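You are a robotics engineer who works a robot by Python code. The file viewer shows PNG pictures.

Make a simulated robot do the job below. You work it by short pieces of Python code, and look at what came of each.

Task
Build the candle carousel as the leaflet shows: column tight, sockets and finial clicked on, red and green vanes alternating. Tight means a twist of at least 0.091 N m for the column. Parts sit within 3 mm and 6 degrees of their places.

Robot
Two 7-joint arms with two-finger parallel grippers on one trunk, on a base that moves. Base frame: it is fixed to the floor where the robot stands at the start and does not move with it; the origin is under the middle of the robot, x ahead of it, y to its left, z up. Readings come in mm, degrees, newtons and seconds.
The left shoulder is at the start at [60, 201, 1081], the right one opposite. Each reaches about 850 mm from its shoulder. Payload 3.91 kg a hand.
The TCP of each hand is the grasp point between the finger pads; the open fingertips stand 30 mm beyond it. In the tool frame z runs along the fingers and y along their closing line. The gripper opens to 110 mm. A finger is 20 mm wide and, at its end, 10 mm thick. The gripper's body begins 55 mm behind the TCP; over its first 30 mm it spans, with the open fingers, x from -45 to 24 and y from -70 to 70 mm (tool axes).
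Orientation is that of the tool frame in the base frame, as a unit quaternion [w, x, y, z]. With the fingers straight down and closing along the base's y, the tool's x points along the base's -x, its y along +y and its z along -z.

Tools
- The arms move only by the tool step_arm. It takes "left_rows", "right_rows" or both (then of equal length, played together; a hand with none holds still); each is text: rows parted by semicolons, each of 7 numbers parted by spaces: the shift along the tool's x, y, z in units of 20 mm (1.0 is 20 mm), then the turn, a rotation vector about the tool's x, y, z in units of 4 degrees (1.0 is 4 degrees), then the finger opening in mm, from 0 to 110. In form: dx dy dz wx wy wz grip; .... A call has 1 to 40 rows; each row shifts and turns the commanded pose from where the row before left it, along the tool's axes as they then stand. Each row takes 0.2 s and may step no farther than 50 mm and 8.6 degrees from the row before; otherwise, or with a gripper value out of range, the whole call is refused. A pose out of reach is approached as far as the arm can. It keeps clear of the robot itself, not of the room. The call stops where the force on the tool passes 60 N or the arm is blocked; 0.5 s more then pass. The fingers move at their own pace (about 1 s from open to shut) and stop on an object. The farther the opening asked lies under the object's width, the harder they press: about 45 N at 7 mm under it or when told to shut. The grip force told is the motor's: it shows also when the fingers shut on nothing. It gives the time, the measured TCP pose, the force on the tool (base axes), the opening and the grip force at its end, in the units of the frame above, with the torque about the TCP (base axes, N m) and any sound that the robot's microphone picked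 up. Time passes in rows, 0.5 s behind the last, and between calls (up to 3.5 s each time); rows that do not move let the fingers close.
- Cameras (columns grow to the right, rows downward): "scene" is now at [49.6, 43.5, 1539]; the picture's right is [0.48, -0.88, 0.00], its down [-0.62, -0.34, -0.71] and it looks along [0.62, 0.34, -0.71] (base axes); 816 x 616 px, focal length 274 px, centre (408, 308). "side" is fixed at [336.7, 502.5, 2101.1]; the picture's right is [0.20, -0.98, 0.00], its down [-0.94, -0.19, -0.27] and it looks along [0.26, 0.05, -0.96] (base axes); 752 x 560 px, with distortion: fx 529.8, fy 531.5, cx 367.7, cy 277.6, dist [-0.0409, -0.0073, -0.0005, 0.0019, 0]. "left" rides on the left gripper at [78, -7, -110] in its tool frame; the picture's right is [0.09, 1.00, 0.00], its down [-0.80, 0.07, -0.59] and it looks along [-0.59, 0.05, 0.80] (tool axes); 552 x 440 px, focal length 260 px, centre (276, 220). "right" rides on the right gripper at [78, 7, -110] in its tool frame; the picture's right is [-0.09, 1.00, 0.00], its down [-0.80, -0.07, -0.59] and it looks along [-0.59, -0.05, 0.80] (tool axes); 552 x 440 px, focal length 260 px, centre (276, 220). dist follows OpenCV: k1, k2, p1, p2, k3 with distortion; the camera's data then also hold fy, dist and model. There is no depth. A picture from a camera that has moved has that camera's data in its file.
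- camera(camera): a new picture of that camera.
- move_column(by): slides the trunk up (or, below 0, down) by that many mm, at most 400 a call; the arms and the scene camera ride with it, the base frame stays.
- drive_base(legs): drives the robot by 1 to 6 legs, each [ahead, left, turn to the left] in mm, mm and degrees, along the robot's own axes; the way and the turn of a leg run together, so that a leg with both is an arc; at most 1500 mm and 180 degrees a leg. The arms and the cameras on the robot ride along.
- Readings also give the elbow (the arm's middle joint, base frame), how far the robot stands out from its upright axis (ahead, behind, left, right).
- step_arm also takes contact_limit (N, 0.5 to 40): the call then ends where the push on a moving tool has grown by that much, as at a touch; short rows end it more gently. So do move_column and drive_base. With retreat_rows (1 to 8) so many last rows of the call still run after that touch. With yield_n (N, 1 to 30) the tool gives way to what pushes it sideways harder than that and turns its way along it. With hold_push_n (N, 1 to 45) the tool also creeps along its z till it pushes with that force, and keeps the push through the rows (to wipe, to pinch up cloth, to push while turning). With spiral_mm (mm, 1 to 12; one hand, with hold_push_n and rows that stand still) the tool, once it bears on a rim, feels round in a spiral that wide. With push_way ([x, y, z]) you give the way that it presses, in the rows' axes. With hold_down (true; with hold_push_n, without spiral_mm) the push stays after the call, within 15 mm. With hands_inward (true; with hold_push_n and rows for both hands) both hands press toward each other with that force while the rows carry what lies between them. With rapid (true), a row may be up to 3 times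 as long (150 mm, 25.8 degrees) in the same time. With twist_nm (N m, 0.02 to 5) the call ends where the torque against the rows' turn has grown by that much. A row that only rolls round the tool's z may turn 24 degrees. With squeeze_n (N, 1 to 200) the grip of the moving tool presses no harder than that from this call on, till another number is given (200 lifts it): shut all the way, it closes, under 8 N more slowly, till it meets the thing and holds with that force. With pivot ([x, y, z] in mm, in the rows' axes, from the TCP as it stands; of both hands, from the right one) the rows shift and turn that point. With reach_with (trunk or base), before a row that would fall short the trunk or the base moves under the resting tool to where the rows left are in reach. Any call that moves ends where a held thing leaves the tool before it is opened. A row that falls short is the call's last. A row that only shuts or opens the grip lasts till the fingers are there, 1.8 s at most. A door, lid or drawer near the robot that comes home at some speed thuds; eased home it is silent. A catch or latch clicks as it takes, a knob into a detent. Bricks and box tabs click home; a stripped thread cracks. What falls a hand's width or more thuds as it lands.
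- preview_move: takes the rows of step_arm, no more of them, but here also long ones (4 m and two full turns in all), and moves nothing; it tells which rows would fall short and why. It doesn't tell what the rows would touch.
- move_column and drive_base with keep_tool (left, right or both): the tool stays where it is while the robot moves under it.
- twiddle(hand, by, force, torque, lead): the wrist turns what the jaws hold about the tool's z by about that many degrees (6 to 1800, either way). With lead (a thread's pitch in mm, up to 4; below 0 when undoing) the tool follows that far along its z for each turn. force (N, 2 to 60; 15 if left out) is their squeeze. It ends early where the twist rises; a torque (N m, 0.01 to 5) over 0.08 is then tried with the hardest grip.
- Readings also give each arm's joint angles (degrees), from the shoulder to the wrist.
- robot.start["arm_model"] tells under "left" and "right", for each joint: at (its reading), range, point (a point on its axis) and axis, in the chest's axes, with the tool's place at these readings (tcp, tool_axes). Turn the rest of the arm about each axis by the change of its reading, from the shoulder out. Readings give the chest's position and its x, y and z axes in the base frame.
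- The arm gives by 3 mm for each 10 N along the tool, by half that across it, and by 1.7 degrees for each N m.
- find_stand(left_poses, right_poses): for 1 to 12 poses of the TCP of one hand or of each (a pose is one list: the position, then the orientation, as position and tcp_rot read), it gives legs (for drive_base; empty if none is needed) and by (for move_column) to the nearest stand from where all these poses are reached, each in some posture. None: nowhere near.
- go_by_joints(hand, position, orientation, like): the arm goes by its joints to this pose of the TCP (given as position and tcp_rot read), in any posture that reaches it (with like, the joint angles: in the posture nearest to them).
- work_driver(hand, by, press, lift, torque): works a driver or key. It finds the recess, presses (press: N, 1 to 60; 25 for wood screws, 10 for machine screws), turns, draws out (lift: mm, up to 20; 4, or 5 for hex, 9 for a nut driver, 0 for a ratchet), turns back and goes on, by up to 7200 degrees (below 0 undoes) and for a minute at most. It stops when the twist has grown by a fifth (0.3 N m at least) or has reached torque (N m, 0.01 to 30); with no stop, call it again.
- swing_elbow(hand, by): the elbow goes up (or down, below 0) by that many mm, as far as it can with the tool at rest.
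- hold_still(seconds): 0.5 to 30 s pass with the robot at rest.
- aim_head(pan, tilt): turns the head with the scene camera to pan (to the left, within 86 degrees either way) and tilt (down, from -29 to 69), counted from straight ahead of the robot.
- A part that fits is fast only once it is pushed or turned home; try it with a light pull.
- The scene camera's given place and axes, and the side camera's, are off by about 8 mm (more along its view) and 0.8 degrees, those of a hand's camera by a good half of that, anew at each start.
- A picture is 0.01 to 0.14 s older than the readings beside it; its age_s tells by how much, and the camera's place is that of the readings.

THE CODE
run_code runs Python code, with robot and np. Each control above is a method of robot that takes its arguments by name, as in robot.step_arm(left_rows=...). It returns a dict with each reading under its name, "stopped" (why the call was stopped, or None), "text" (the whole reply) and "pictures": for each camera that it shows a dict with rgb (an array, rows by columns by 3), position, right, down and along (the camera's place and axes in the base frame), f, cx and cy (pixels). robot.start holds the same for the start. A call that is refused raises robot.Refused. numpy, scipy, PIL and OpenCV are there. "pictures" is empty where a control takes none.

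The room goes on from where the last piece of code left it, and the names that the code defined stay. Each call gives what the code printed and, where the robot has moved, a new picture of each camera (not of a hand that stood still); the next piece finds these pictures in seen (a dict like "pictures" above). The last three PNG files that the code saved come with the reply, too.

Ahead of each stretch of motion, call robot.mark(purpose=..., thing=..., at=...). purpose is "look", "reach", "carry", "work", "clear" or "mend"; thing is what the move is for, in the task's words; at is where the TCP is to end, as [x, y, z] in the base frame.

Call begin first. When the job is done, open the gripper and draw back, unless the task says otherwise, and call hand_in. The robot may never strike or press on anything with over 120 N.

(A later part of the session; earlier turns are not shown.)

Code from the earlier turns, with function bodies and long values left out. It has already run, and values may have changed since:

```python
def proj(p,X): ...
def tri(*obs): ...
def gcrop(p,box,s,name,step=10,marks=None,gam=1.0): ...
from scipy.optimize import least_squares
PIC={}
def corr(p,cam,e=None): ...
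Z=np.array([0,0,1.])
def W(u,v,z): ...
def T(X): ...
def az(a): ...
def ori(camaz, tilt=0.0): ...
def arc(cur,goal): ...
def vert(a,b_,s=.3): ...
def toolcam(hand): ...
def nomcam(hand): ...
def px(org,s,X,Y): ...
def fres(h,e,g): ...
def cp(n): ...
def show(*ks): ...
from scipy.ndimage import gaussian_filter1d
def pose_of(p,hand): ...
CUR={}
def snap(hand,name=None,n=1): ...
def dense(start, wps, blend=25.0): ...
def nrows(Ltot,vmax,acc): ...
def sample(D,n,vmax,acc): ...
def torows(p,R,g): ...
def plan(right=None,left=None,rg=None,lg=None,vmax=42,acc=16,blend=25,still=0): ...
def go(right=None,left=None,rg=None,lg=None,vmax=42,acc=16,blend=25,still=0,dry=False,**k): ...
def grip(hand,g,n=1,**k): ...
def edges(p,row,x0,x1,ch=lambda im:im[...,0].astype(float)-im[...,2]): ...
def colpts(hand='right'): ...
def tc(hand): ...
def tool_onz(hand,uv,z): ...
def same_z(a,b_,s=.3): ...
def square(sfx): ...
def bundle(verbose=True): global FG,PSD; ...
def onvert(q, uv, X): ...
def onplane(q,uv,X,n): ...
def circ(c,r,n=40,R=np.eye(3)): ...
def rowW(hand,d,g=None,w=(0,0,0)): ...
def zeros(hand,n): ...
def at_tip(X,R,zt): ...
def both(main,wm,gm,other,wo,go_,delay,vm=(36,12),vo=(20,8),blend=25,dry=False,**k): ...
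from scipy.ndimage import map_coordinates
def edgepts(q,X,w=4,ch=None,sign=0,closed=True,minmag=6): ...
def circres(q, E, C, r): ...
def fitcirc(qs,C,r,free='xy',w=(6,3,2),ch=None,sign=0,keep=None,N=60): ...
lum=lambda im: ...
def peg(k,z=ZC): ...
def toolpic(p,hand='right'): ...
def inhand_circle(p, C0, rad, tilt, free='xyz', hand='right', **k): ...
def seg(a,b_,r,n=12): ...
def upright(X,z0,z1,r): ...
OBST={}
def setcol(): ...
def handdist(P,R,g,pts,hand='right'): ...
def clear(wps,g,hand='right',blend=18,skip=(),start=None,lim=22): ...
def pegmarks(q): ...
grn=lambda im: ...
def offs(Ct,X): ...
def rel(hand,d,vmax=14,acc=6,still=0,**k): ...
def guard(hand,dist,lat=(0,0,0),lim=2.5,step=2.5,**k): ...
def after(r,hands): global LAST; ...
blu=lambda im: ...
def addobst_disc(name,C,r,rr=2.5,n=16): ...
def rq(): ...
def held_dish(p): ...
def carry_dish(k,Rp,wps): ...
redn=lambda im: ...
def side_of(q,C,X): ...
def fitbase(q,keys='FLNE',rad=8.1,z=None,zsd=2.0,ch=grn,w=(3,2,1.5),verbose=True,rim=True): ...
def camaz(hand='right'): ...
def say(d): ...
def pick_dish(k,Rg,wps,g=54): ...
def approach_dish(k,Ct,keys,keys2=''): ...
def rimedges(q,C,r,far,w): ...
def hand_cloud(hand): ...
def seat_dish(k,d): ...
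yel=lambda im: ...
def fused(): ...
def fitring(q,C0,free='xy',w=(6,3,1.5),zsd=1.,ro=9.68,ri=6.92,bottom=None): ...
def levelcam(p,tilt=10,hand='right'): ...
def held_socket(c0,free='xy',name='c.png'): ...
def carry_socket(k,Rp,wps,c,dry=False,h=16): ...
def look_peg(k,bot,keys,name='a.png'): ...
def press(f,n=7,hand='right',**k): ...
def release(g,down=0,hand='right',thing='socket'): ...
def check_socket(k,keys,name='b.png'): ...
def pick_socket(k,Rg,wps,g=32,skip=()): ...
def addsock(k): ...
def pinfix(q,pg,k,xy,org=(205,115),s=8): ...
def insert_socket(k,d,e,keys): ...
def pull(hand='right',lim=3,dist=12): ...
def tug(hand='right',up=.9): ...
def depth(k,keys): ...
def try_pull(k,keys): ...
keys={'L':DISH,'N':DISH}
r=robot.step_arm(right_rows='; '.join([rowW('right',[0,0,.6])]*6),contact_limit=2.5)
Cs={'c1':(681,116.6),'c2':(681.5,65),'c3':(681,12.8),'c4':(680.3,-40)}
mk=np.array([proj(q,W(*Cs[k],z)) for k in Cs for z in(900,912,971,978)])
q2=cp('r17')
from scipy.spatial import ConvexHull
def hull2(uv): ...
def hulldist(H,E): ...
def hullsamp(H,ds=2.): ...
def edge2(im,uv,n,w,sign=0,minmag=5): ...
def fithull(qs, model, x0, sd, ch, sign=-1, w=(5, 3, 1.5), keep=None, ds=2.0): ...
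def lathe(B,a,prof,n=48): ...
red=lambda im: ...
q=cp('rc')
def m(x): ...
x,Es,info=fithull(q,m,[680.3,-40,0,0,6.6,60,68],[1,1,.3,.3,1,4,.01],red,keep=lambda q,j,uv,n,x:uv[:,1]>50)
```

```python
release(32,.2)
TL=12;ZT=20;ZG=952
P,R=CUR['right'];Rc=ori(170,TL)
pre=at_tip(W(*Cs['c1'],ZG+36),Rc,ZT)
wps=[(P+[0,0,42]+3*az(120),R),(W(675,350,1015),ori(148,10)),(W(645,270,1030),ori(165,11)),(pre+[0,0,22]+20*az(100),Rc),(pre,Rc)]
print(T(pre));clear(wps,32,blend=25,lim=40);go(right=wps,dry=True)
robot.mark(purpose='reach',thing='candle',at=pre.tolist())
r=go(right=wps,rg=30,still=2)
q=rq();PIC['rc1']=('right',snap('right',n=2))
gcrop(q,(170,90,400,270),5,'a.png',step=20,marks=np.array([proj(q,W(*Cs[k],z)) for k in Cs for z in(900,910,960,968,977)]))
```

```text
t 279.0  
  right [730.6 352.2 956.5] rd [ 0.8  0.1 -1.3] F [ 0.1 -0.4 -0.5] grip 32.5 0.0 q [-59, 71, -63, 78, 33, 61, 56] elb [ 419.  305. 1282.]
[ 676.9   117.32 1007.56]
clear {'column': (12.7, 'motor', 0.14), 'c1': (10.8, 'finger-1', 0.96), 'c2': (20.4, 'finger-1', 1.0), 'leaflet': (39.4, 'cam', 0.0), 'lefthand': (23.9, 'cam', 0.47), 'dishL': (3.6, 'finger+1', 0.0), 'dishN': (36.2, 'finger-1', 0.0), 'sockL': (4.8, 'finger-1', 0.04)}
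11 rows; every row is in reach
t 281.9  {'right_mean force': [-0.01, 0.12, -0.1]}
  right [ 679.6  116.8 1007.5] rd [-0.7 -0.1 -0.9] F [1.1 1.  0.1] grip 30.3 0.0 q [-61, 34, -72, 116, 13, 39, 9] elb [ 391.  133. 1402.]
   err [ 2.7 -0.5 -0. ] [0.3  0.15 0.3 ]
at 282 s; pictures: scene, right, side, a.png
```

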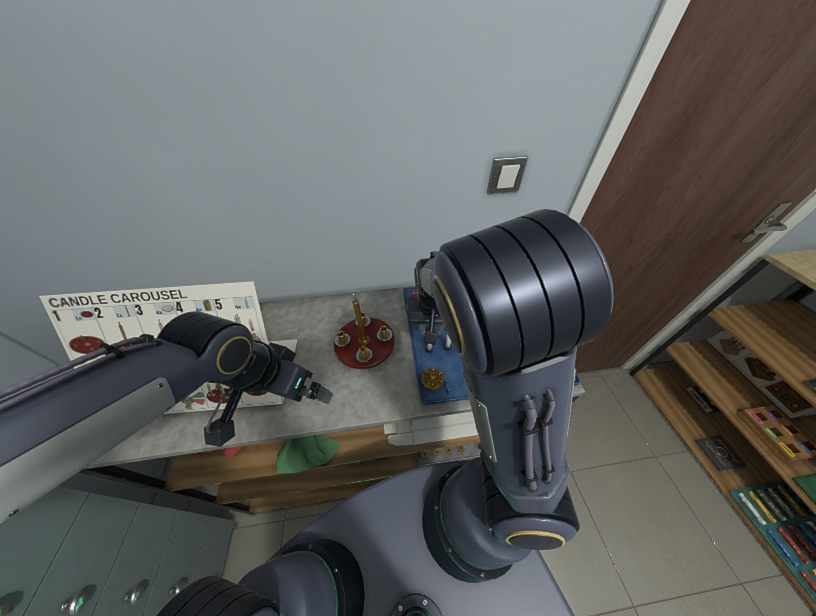

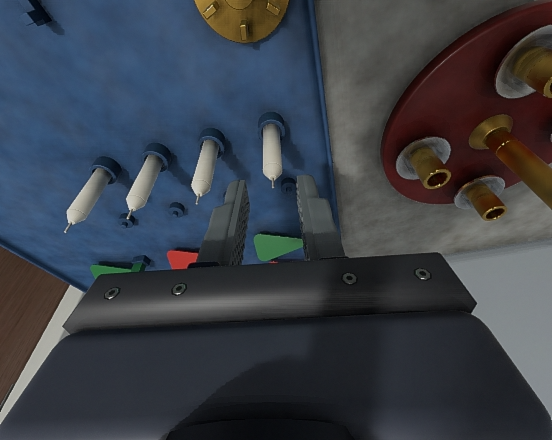

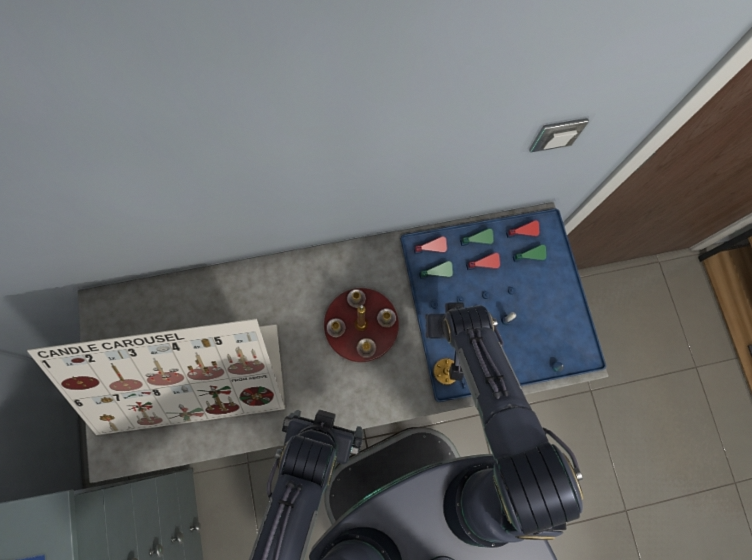

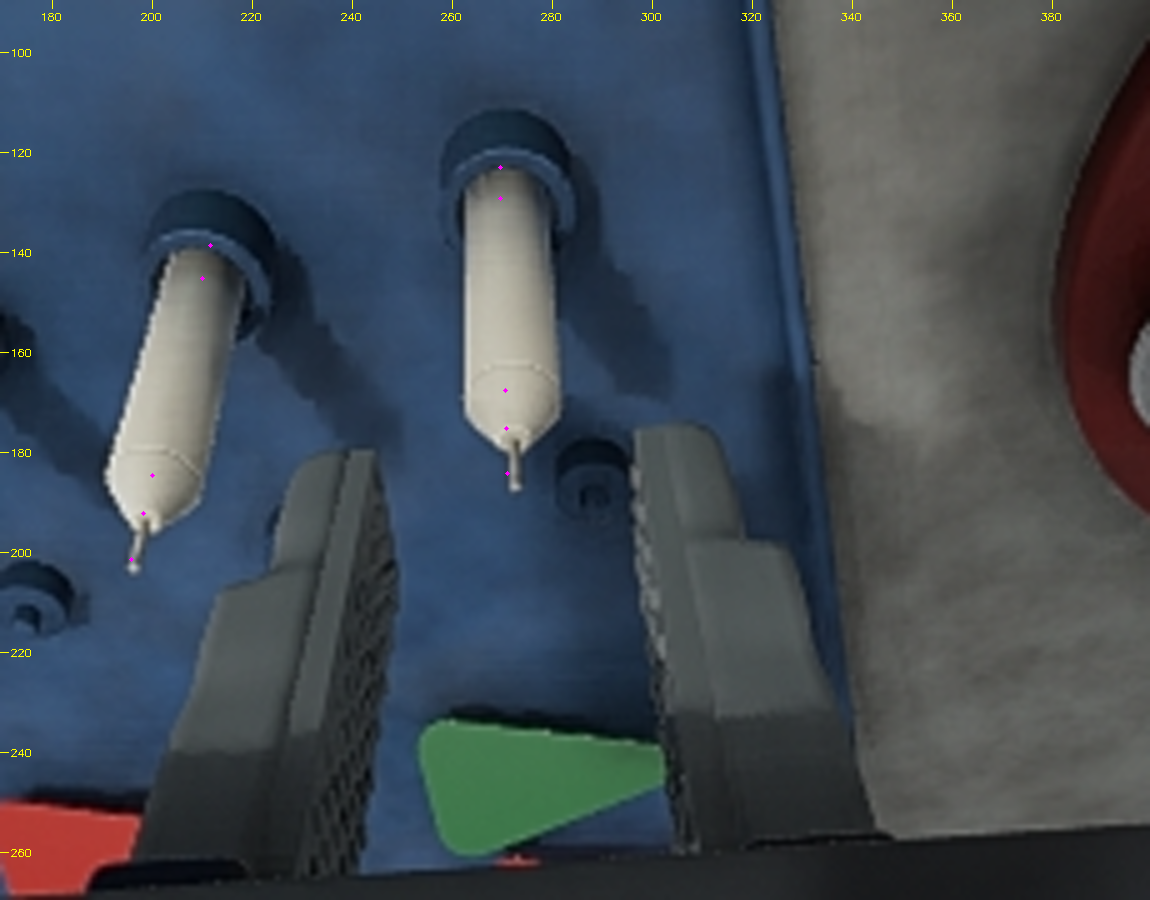

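```python
q=cp('rc1');qa=cp('rc')
def candle(B,a,r_=6.4,h1=62.,h2=70.,h0=14): return lathe(B,a,[(h0,r_),(h1,r_),(h2,2.1)])
def keepside(B,h=16):
    def k(q,j,uv,n,x):
        a=proj(q,B[j]+[0,0,h]);t=proj(q,B[j]+[0,0,68]);d=(t-a)/np.linalg.norm(t-a)
        return ((uv-a)@d>0)&(np.linalg.norm(uv-t,axis=1)>4)
    return k
B=[W(*Cs[k],900) for k in('c4','c3')]
def m(x): return [candle(W(x[0],x[1],900),Z,x[4],x[5],x[6]),candle(W(x[2],x[3],900),Z,x[4],x[5],x[6])]
x,Es,info=fithull([q,qa],m,[680,-40,681,12.8,6.4,62,70],[3,3,3,3,2,6,6],red,keep=keepside(B))
print(x,info)
gcrop(q,(50,100,300,245),6,'a.png',marks=np.vstack([E for qi,_,E in Es if qi==0]+[proj(q,lathe(W(x[0],x[1],900),Z,[(0,x[4]),(x[5],x[4]),(x[6],2.)],12))]))
print(tri((q,65.5,232.5),(qa,311,137)))
```

```text
[681.21 -40.01 681.32  14.04   6.73  57.11  65.51] (254, 216, 0.13)
(array([644.88, 224.1 , 977.19]), [1.6, 1.6])
at 282 s; pictures: a.png
```

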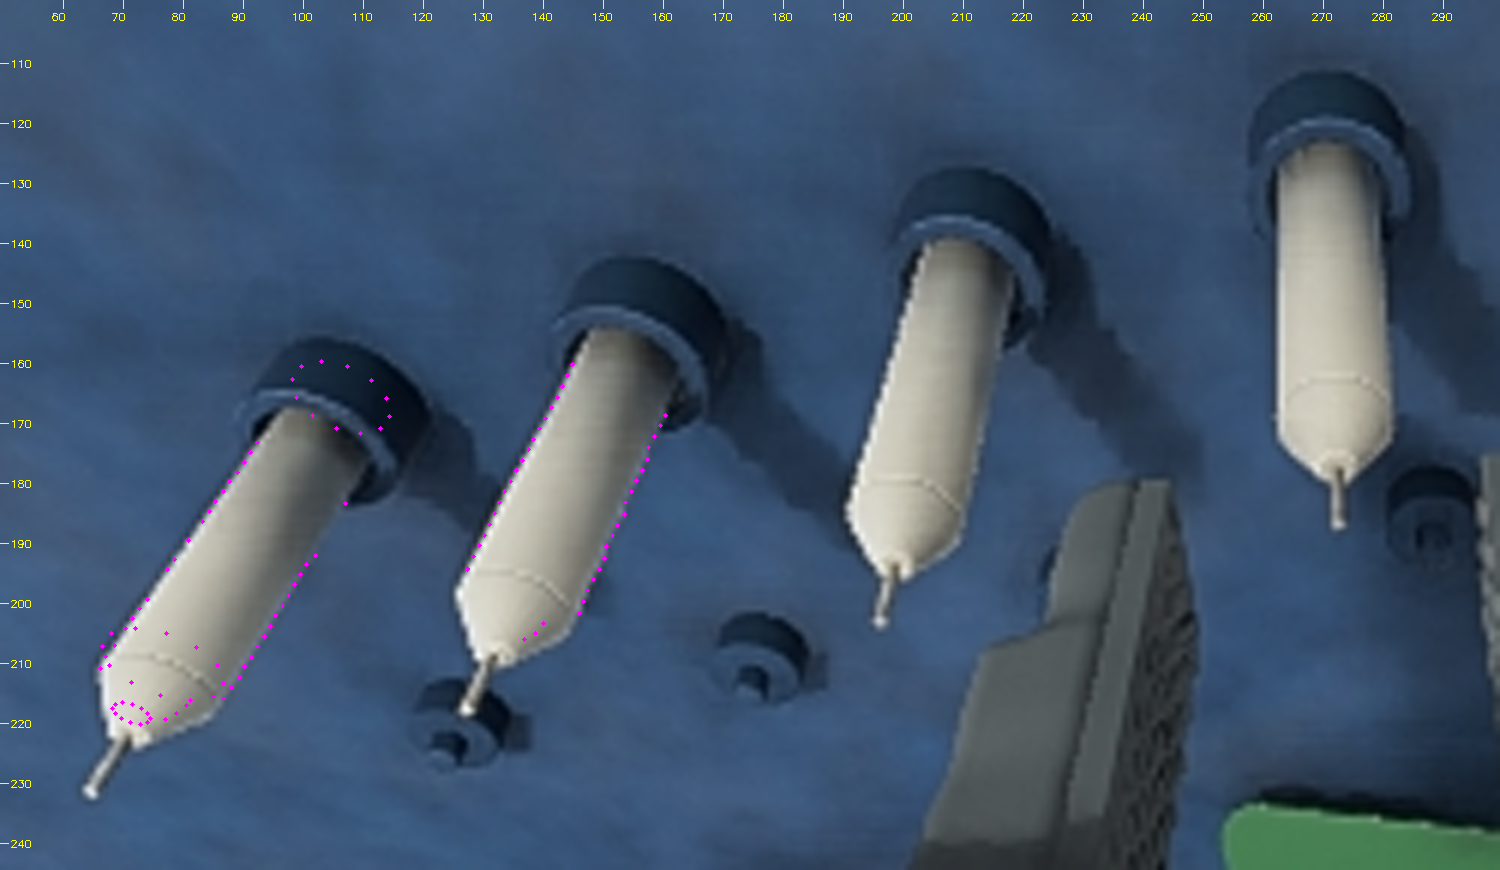

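```python
ks=['c1','c2','c3','c4'];B=[W(*Cs[k],900) for k in ks]
def m(x): return [candle(W(x[2*i],x[2*i+1],900),Z,x[8],x[9],x[10]) for i in range(4)]+[lathe(W(x[2*i],x[2*i+1],900),Z,[(0,x[11]),(10,x[11])]) for i in range(4)]
ks_=keepside([b+1.5*az(0) for b in B])
def keep(q,j,uv,n,x):
    if j<4: return ks_(q,j,uv,n,x)
    a=proj(q,W(x[2*(j-4)],x[2*(j-4)+1],900));d=proj(q,W(x[2*(j-4)],x[2*(j-4)+1],930))-a;d/=np.linalg.norm(d);return n@d<.1
x,Es,info=fithull(q,m,np.r_[np.array([Cs[k] for k in ks]).ravel()+np.tile([1.5,.5],4),6.4,62,70,10.5],[3]*8+[2,6,6,2],None,sign=0,keep=keep,w=(3,2,1.5))
print(x,info)
gcrop(q,(50,100,300,245),6,'a.png',marks=np.vstack([E for qi,_,E in Es if qi==0]+[proj(q,lathe(W(x[0],x[1],900),Z,[(x[9],x[8]),(x[10],2.)],12))]))
```

```text
[682.06 117.27 681.91  65.34 681.73  13.4  681.52 -38.42   6.54  61.73  69.5   10.77] (296, 286, 0.11)
at 282 s; pictures: a.png
```

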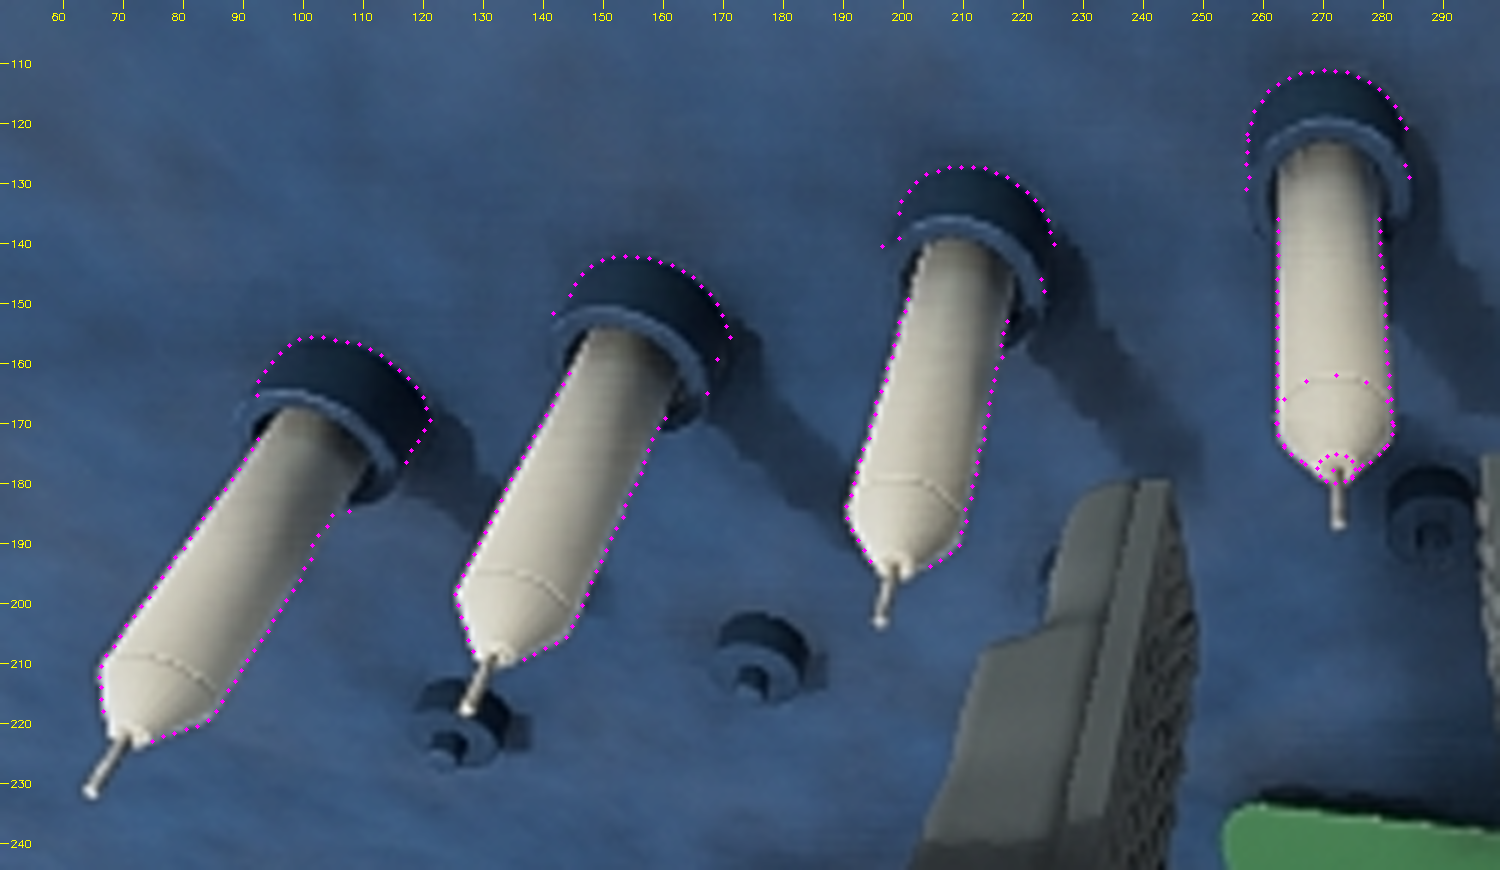

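```python
for i,k in enumerate(ks): Cs[k]=(x[2*i],x[2*i+1])
CR,CH1,CH2=6.52,62.,69.8
def fit_candle(q,c0,name='a.png',w=(4,2,1.5)):
    def m(x): return [candle(W(x[0],x[1],900+x[2]),[*(W(x[3],x[4],0)[:2]/60),1],CR,CH1,CH2),lathe(W(x[0],x[1],900+x[2]),Z,[(0,10.77),(10,10.77)])]
    def keep(q,j,uv,n,x):
        B=W(x[0],x[1],900+x[2]);a=proj(q,B+[0,0,16]);t=proj(q,B+[0,0,68]);d=(t-a)/np.linalg.norm(t-a)
        return (((uv-a)@d>0)&(np.linalg.norm(uv-t,axis=1)>4)) if j==0 else n@d<.1
    x,Es,info=fithull(q,m,[*c0,0,0,0],[3,3,1.5,.4,.4],None,sign=0,keep=keep,w=w)
    B=W(x[0],x[1],900+x[2]);P,R=CUR['right'];print('candle',x.round(2),info,'in tool',(R.T@(B+[0,0,ZG-900]-P)).round(2))
    if name: gcrop(q,(205,100,345,240),7,name,step=20,marks=np.vstack([E for _,_,E in Es]))
    return B
tg=at_tip(W(*Cs['c1'],ZG),Rc,ZT)
robot.mark(purpose='reach',thing='candle',at=tg.tolist())
r=go(right=[(tg,Rc)],vmax=16,acc=7,still=2)
B=fit_candle(rq(),Cs['c1'])
```

```text
t 283.2  {'right_mean force': [0.27, -0.16, -0.39]}
  right [676.2 117.  970.9] rd [1.9 1.3 0.1] F [ 0.4 -0.4  0.5] grip 30.3 0.1 q [-55, 36, -66, 118, 16, 32, 8] elb [ 415.  143. 1396.]
   err [-1.7 -1.  -0.7] [-0.02 -0.02 -0.08]
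candle [680.81 116.61  -2.02   0.09  -0.05] (95, 86, 0.14) in tool [-0.11  0.43 21.38]
at 283 s; pictures: scene, right, side, a.png
```

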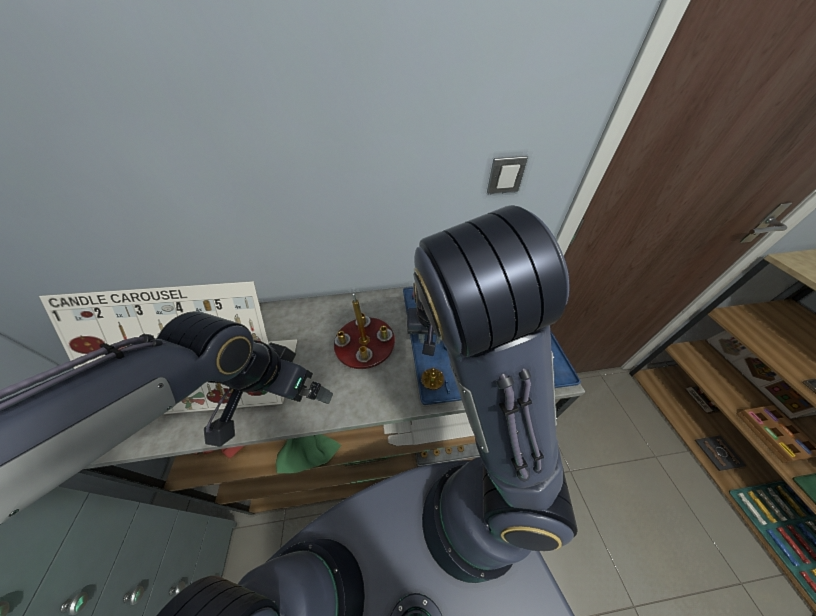

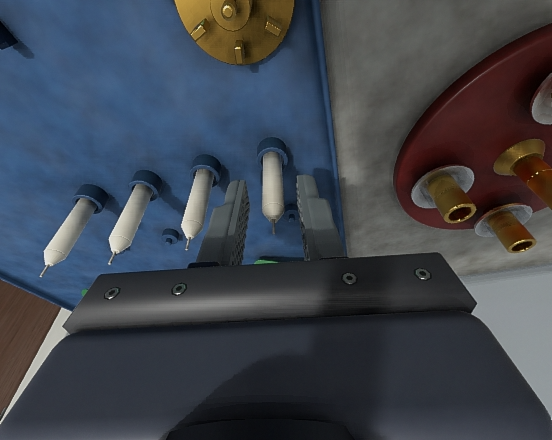

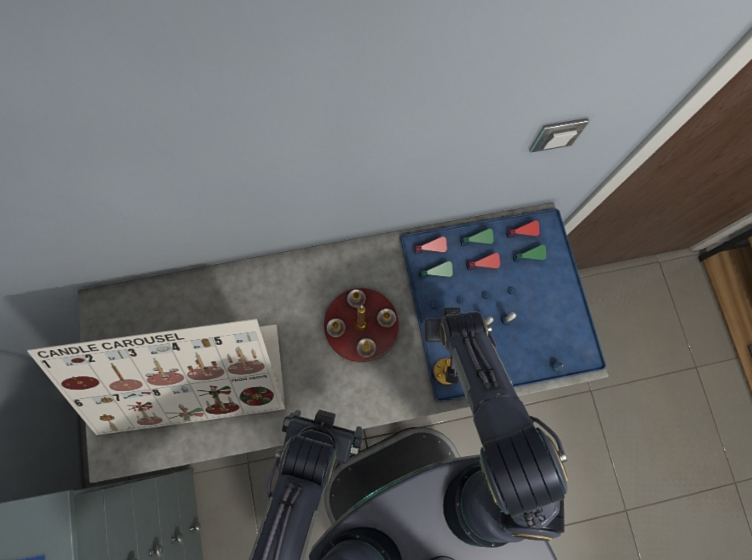

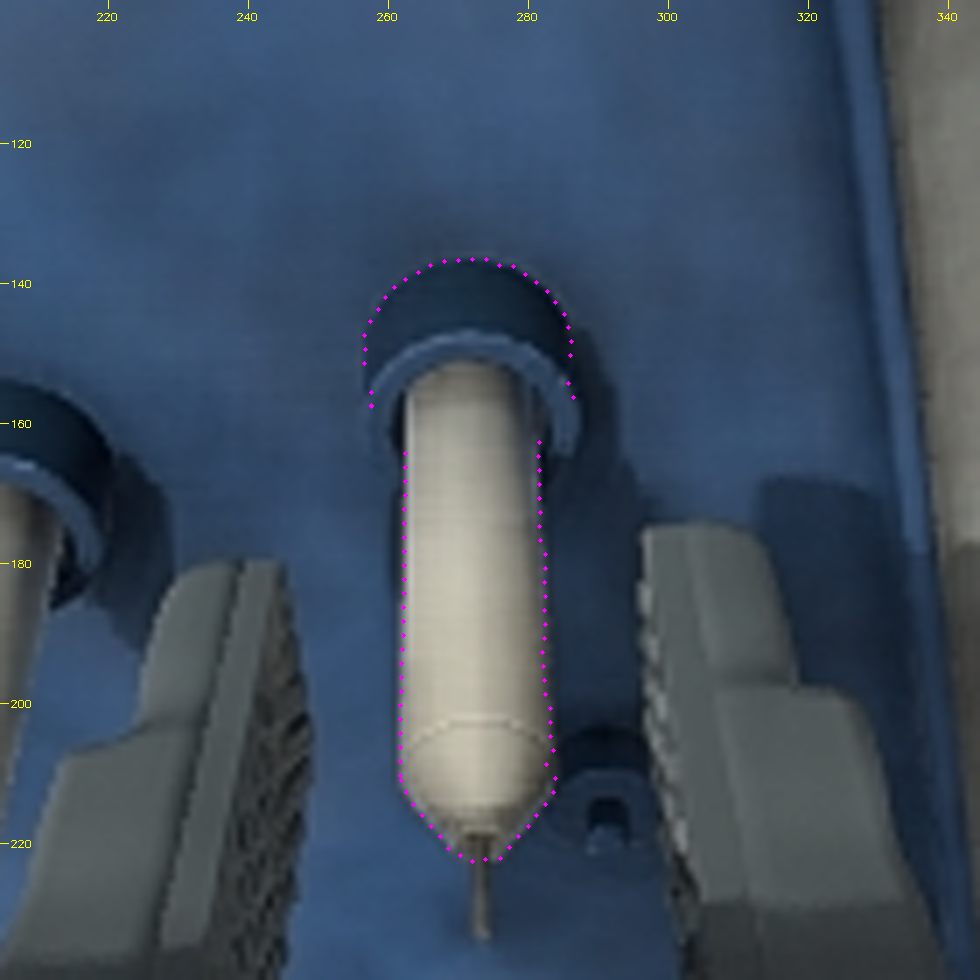

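```python
PIC['rh1']=('right',snap('right',n=3))
P,R=CUR['right'];bot0=R.T@(B-P);print(bot0)
r=grip('right',0,squeeze_n=25);OBST.pop('c1')
P,R=CUR['right'];Rp=ori(142,TL)
hov=peg('L',946.8+20)-Rp@bot0
wps=[(P+[0,0,40],R),(W(660,190,1050),ori(168,TL)),(W(645,280,1055),ori(158,TL)),(W(680,352,1052),ori(145,TL)),(hov,Rp)]
print(T(hov));clear(wps,13,blend=25,lim=40);go(right=wps,dry=True)
robot.mark(purpose='carry',thing='candle',at=hov.tolist())
r=go(right=wps,still=2,vmax=36,acc=12)
gcrop(rq(),(170,90,400,270),5,'a.png',step=20)
```

```text
[10.72  0.44 72.24]
t 284.6  {'right_mean force': [0.09, -0.2, 0.71]}
  right [677.1 117.  972. ] rd [ 1.3  1.5 -0.8] F [ 0.2 -0.6  2.5] grip 11.7 22.2 q [-55, 36, -66, 118, 16, 33, 8] elb [ 416.  143. 1392.]
[ 727.78  351.95 1039.69]
clear {'column': (22.4, 'motor', 0.99), 'c2': (20.5, 'finger-1', 0.0), 'lefthand': (10.8, 'cam', 0.77)}
10 rows; every row is in reach
t 287.5  {'right_mean force': [0.27, 0.25, -0.09]}
  right [ 726.6  354.5 1039.1] rd [ 0.6 -0.2 -0.8] F [-0.   0.2 -0.5] grip 11.7 22.4 q [-63, 65, -68, 75, 29, 70, 57] elb [ 399.  290. 1311.]
   err [-1.2  2.6 -0.6] [ 0.13 -0.38  0.31]
at 288 s; pictures: scene, right, side, a.png
```

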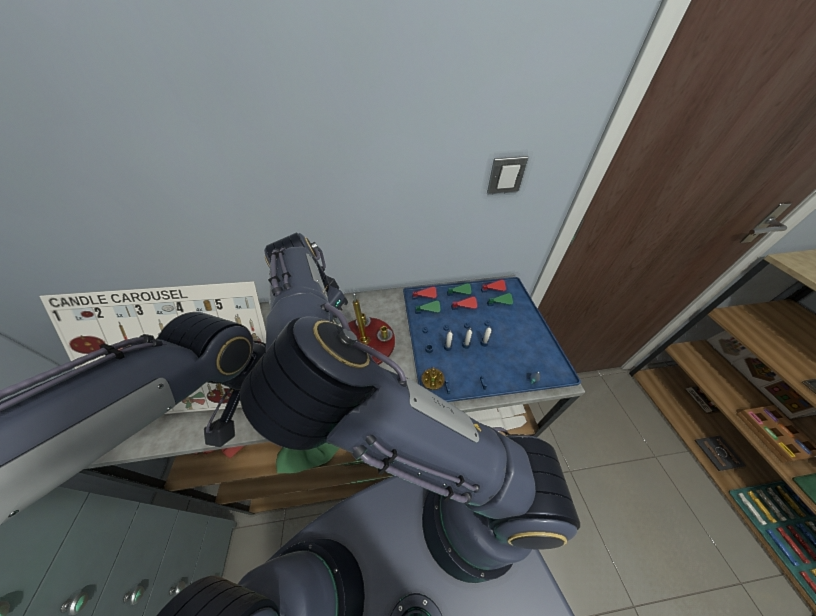

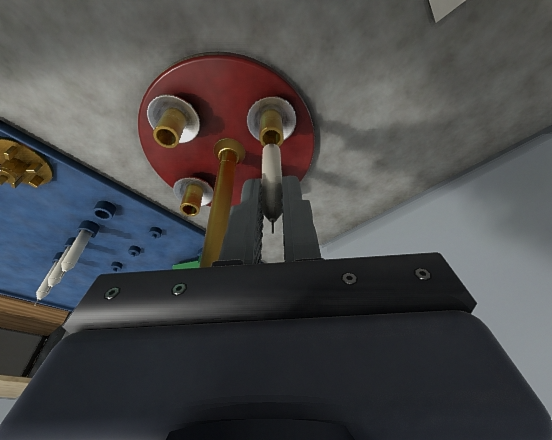

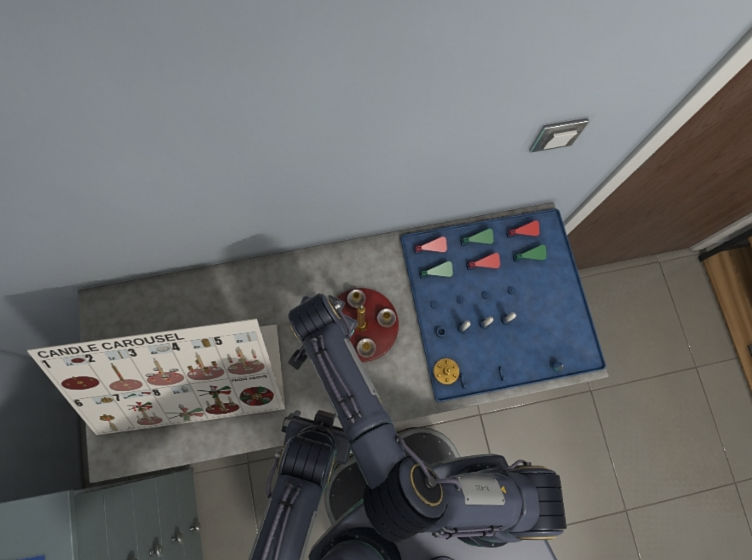

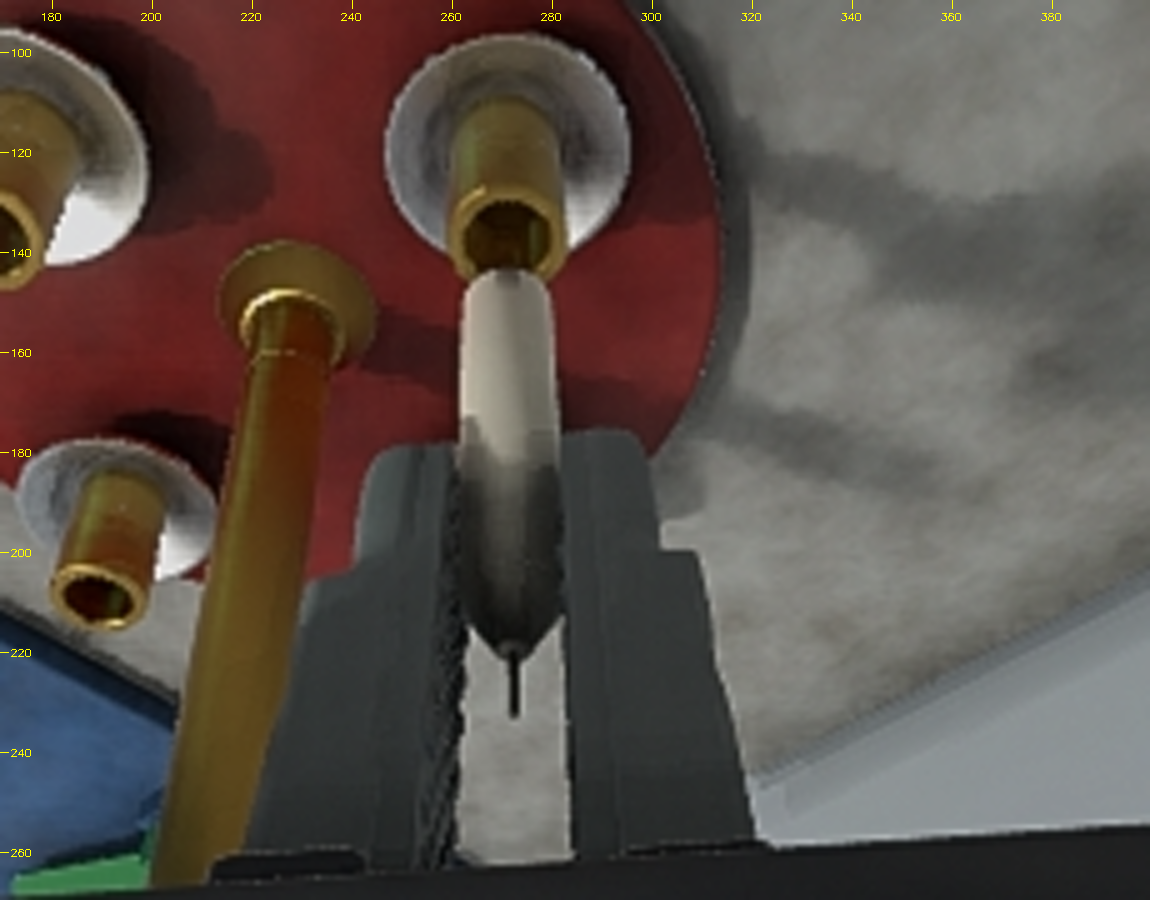

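```python
def held_candle(b0,name='c.png',h0=0.):
    q,R=levelcam(snap('right',n=3),TL);B0=R@np.array([b0[0],0,b0[2]])
    def m(x): return [lathe(B0+x[:3]-np.array([x[3],x[4],0]),[x[3]/52,x[4]/52,1],[(h0,CR-.8),(h0+.8,CR),(CH1,CR),(CH2,2.1)])]
    def keep(q,j,uv,n,x): return (uv[:,1]<174)|((uv[:,1]>213)&(np.abs(uv[:,0]-272.3)>2.5))
    x,Es,info=fithull(q,m,[0,0,0,0,0],[1,1,.7,.7,.7],None,sign=0,keep=keep,w=(3,2,1.5),ds=1.)
    B=B0+x[:3]-np.array([x[3],x[4],0]);print('held',x.round(2),info,'bottom in tool',(R.T@B).round(2))
    if name: gcrop(q,(235,125,310,240),9,name,step=10,marks=np.vstack([E for _,_,E in Es]+[proj(q,m(x)[0][::4])]))
    return R.T@B
def look_sock(k,bot,keys,name='a.png'):
    p=snap('right',n=3);q=corr(p,'right');pg,Es=fitbase(q,keys,w=(4,2,1.5));C,E2,info=fitring(q,pg(k,946.8),w=(2,1.5));P,R=CUR['right']
    d=offs(bot,pg(k,946.8));say(d);print('   ring-peg',T(C-pg(k,946.8)).round(2),info)
    if name: gcrop(p,(225,90,320,190),10,name,step=10,gam=.9,marks=np.vstack([proj(q,circ(pg(k,946.8),6.92,24)),proj(q,circ(pg(k,946.8),9.68,24)),proj(q,circ(P+R@bot,CR,16))]))
    return d,pg,q
bot=held_candle(bot0)
d,pg,q=look_sock('L',bot,keys)
```

```text
held [0.47 0.25 0.02 0.84 0.4 ] (93, 91, 0.17) bottom in tool [10.32 -0.01 72.3 ]
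base fit [0.36 1.87 0.63] -0.17 105 0.19
   to camera -1.07 right 0.48 down 18.79
   ring-peg [-0.11 -0.21  0.  ] (67, 0.23)
at 288 s; pictures: c.png, a.png
```

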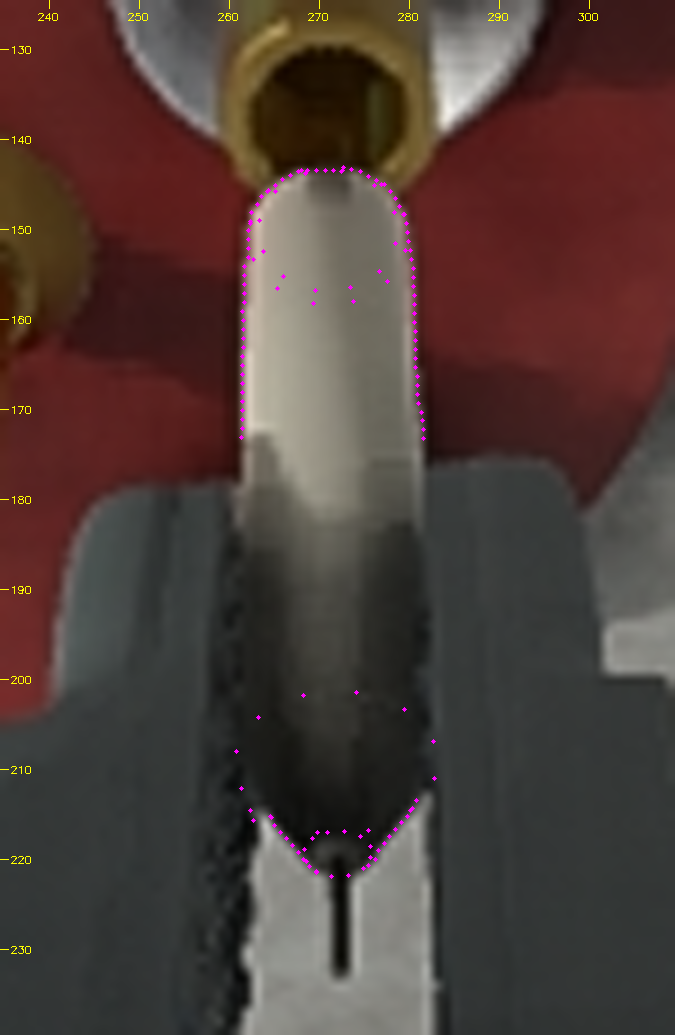

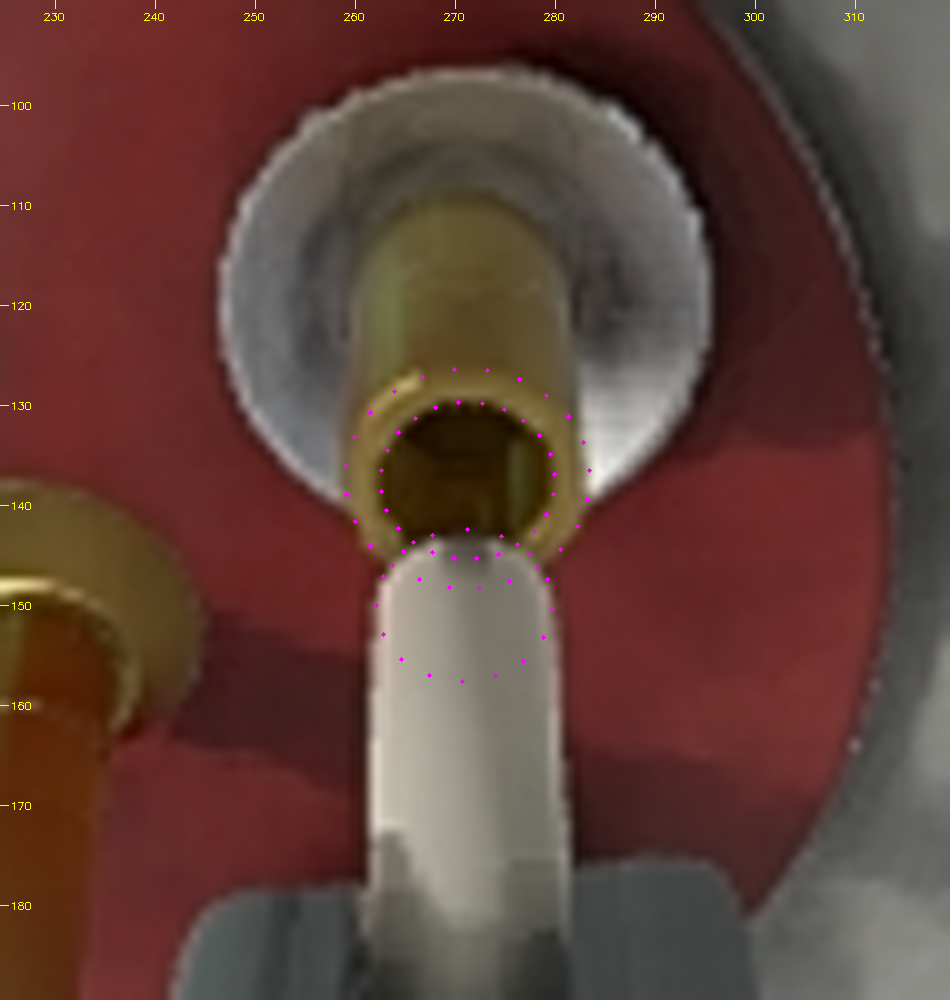

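```python
robot.mark(purpose='carry',thing='candle',at=(CUR['right'][0]+d-[0,0,15]).tolist())
r=rel('right',d+[0,0,4],still=2,vmax=10,acc=5)
d,pg,q=look_sock('L',bot,keys)
```

```text
t 288.6  {'right_mean force': [0.08, -0.19, -0.11]}
  right [ 727.5  352.1 1023.2] rd [ 0.7  1.3 -0.3] F [-0.2 -0.1 -0.2] grip 11.7 21.9 q [-63, 66, -67, 76, 29, 68, 57] elb [ 403.  296. 1303.]
   err [-0.2 -2.1 -1.1] [-0.14  0.11 -0.11]
base fit [-0.15 -0.15  0.06] -0.26 105 0.17
   to camera 0.21 right 0.20 down 3.48
   ring-peg [-0.26  0.1   0.  ] (44, 0.28)
at 289 s; pictures: scene, right, side, a.png
```

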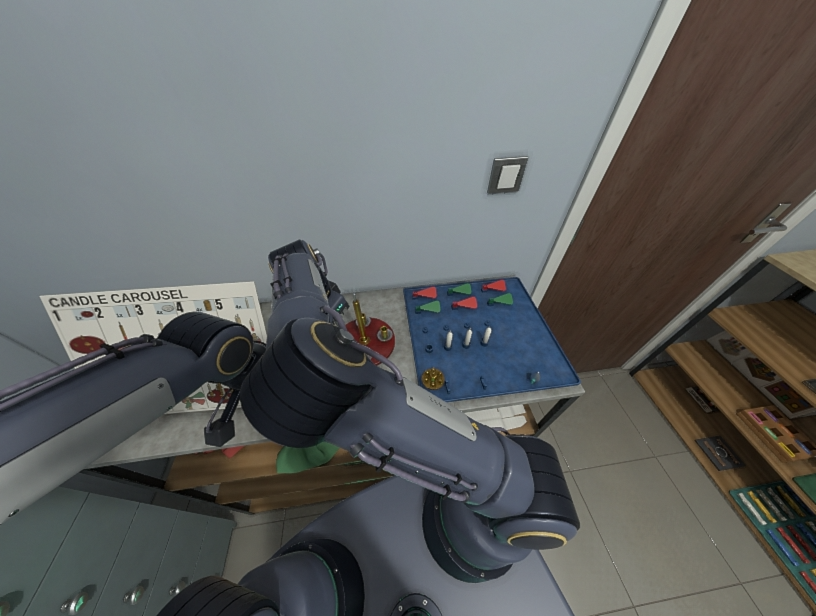

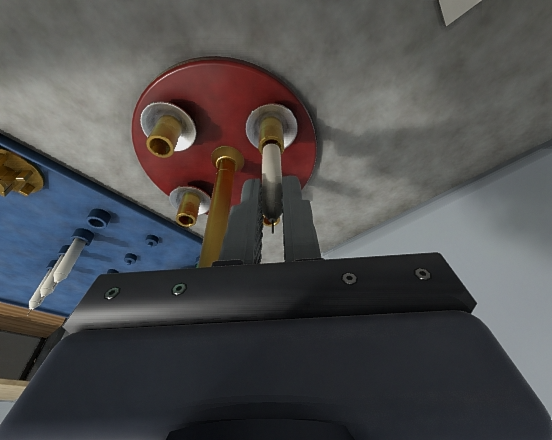

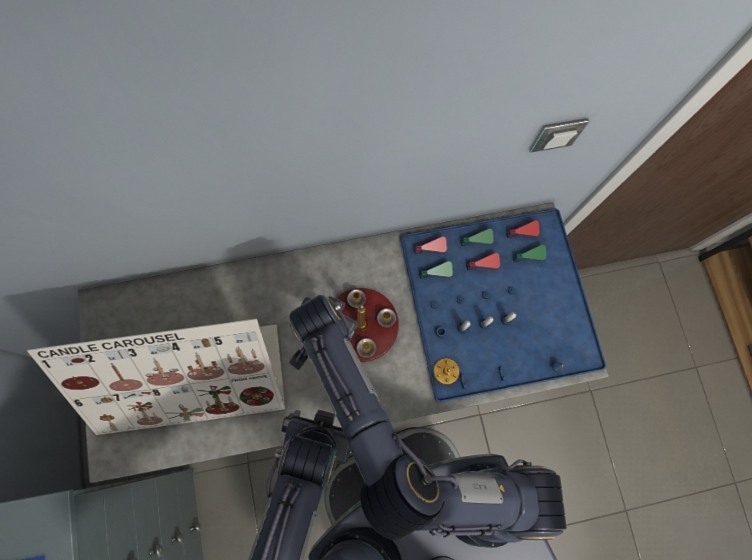

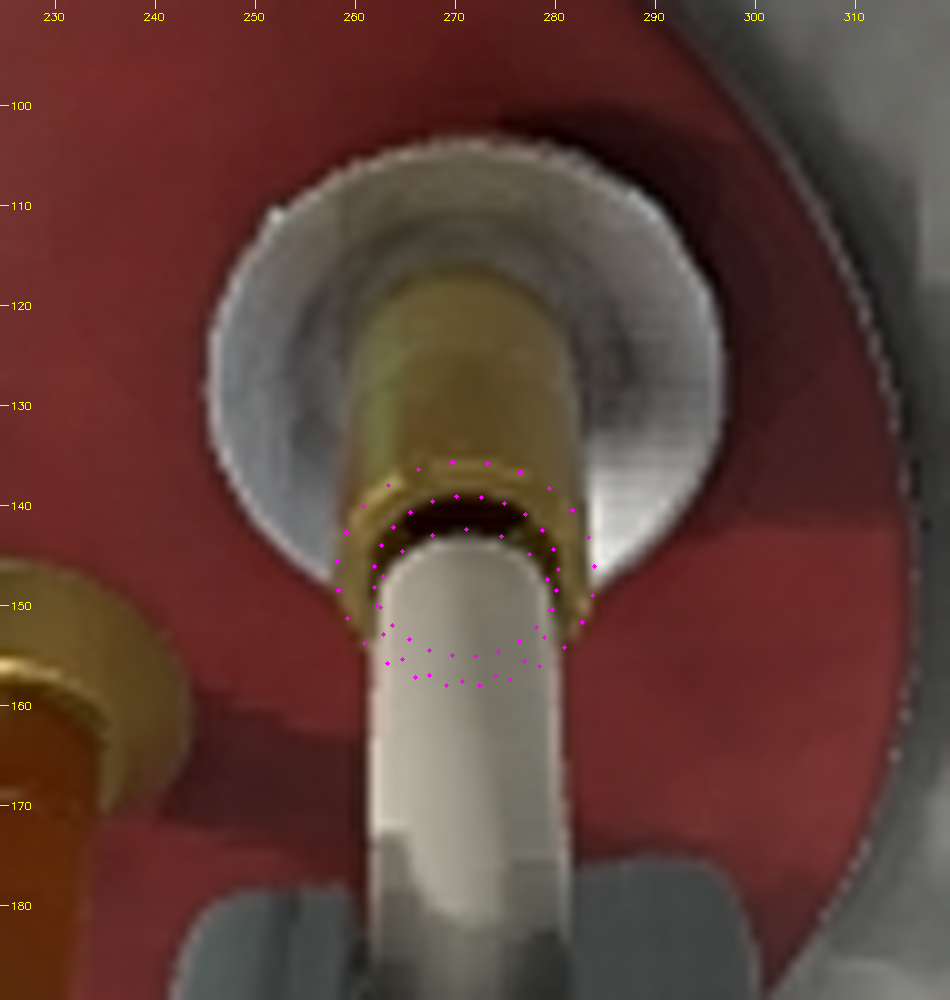

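```python
r=guard('right',-d[2]+22,lim=5,step=2.5)
d,pg,q=look_sock('L',bot,keys)
```

```text
t 291.3 STOP stopped in row 11 (right hand): the force on the tool changed by as much as was asked; the commanded pose now  
  right [ 726.6  352.  1005.7] rd [ 0.7  0.5 -1.9] F [0.8 0.  0. ] grip 11.7 21.8 q [-62, 68, -67, 77, 31, 66, 56] elb [ 405.  302. 1297.]
   sank 17.5 of 25.478004580213906
base fit [-0.84 -0.27  1.6 ] -0.15 100 0.22
   to camera 0.10 right 0.34 down -15.56
   ring-peg [-0.32  0.76  0.  ] (21, 0.36)
at 291 s; pictures: scene, right, side, a.png
```

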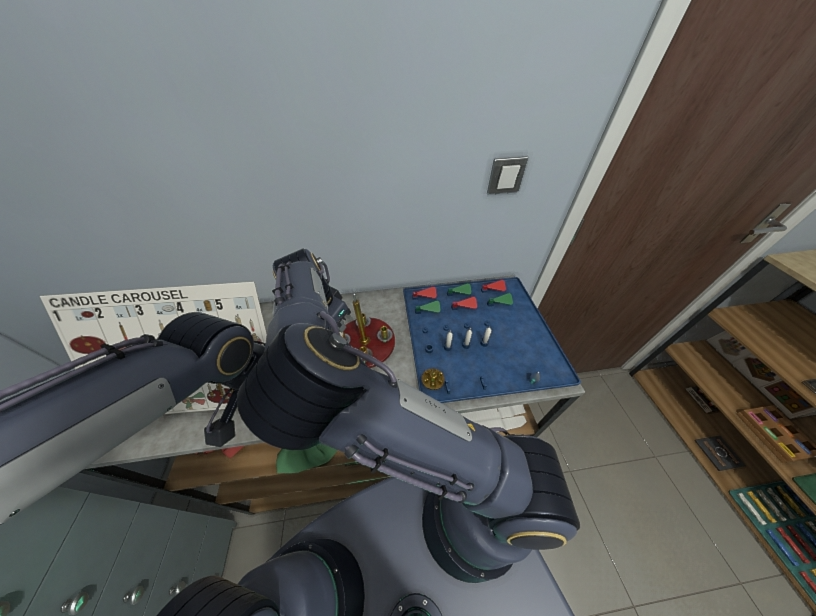

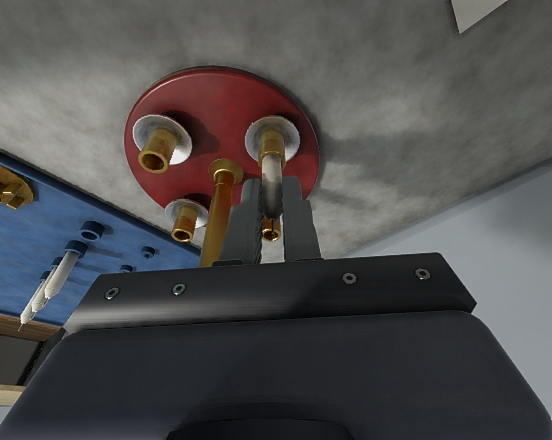

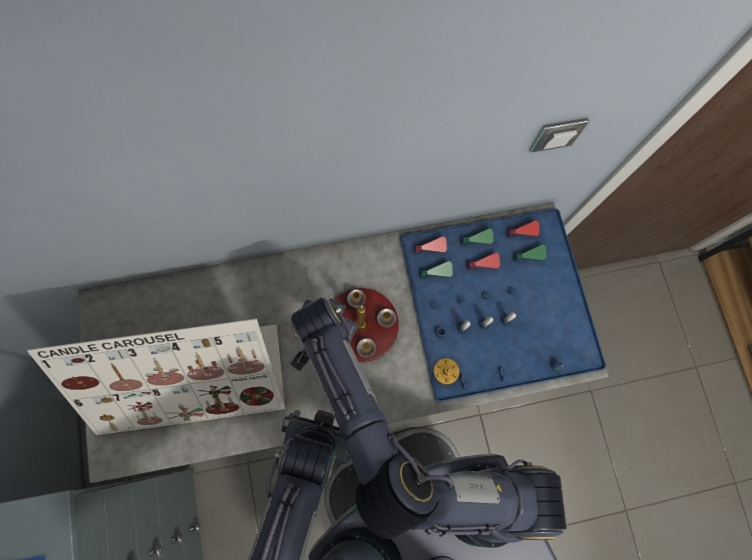

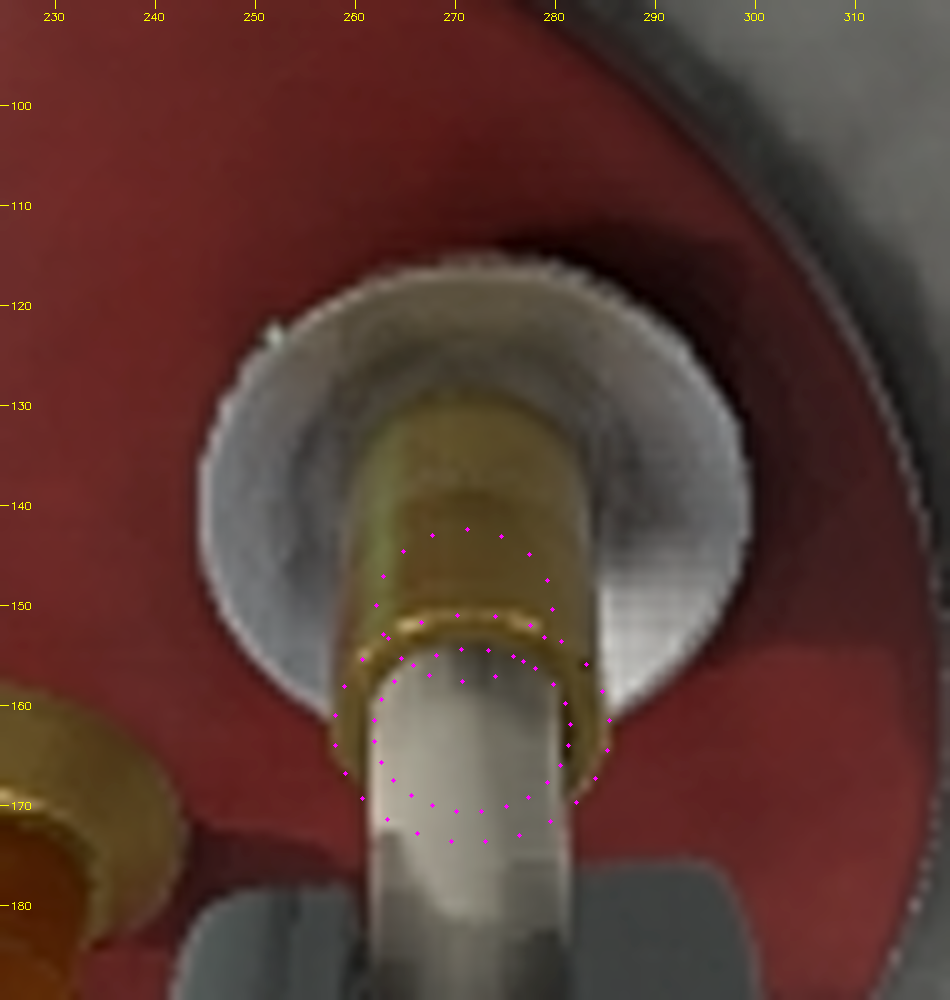

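```python
robot.mark(purpose='work',thing='candle',at=(CUR['right'][0]-[0,0,1]).tolist())
r=press(10,4);d,pg,q=look_sock('L',bot,keys)
```

```text
t 292.2  {'right_mean force': [0.34, -0.16, 9.67]}
  right [ 726.3  351.1 1005.3] rd [ 0.8  1.4 -1.6] F [ 0.5 -0.6 10.2] grip 11.7 22.0 q [-62, 68, -67, 77, 31, 65, 56] elb [ 402.  304. 1297.]
   sank 0.4
base fit [-1.   -1.17  1.16] -0.32 102 0.24
   to camera -0.12 right 0.32 down -15.48
   ring-peg [-0.34  0.77  0.  ] (21, 0.35)
at 292 s; pictures: scene, side, a.png
```

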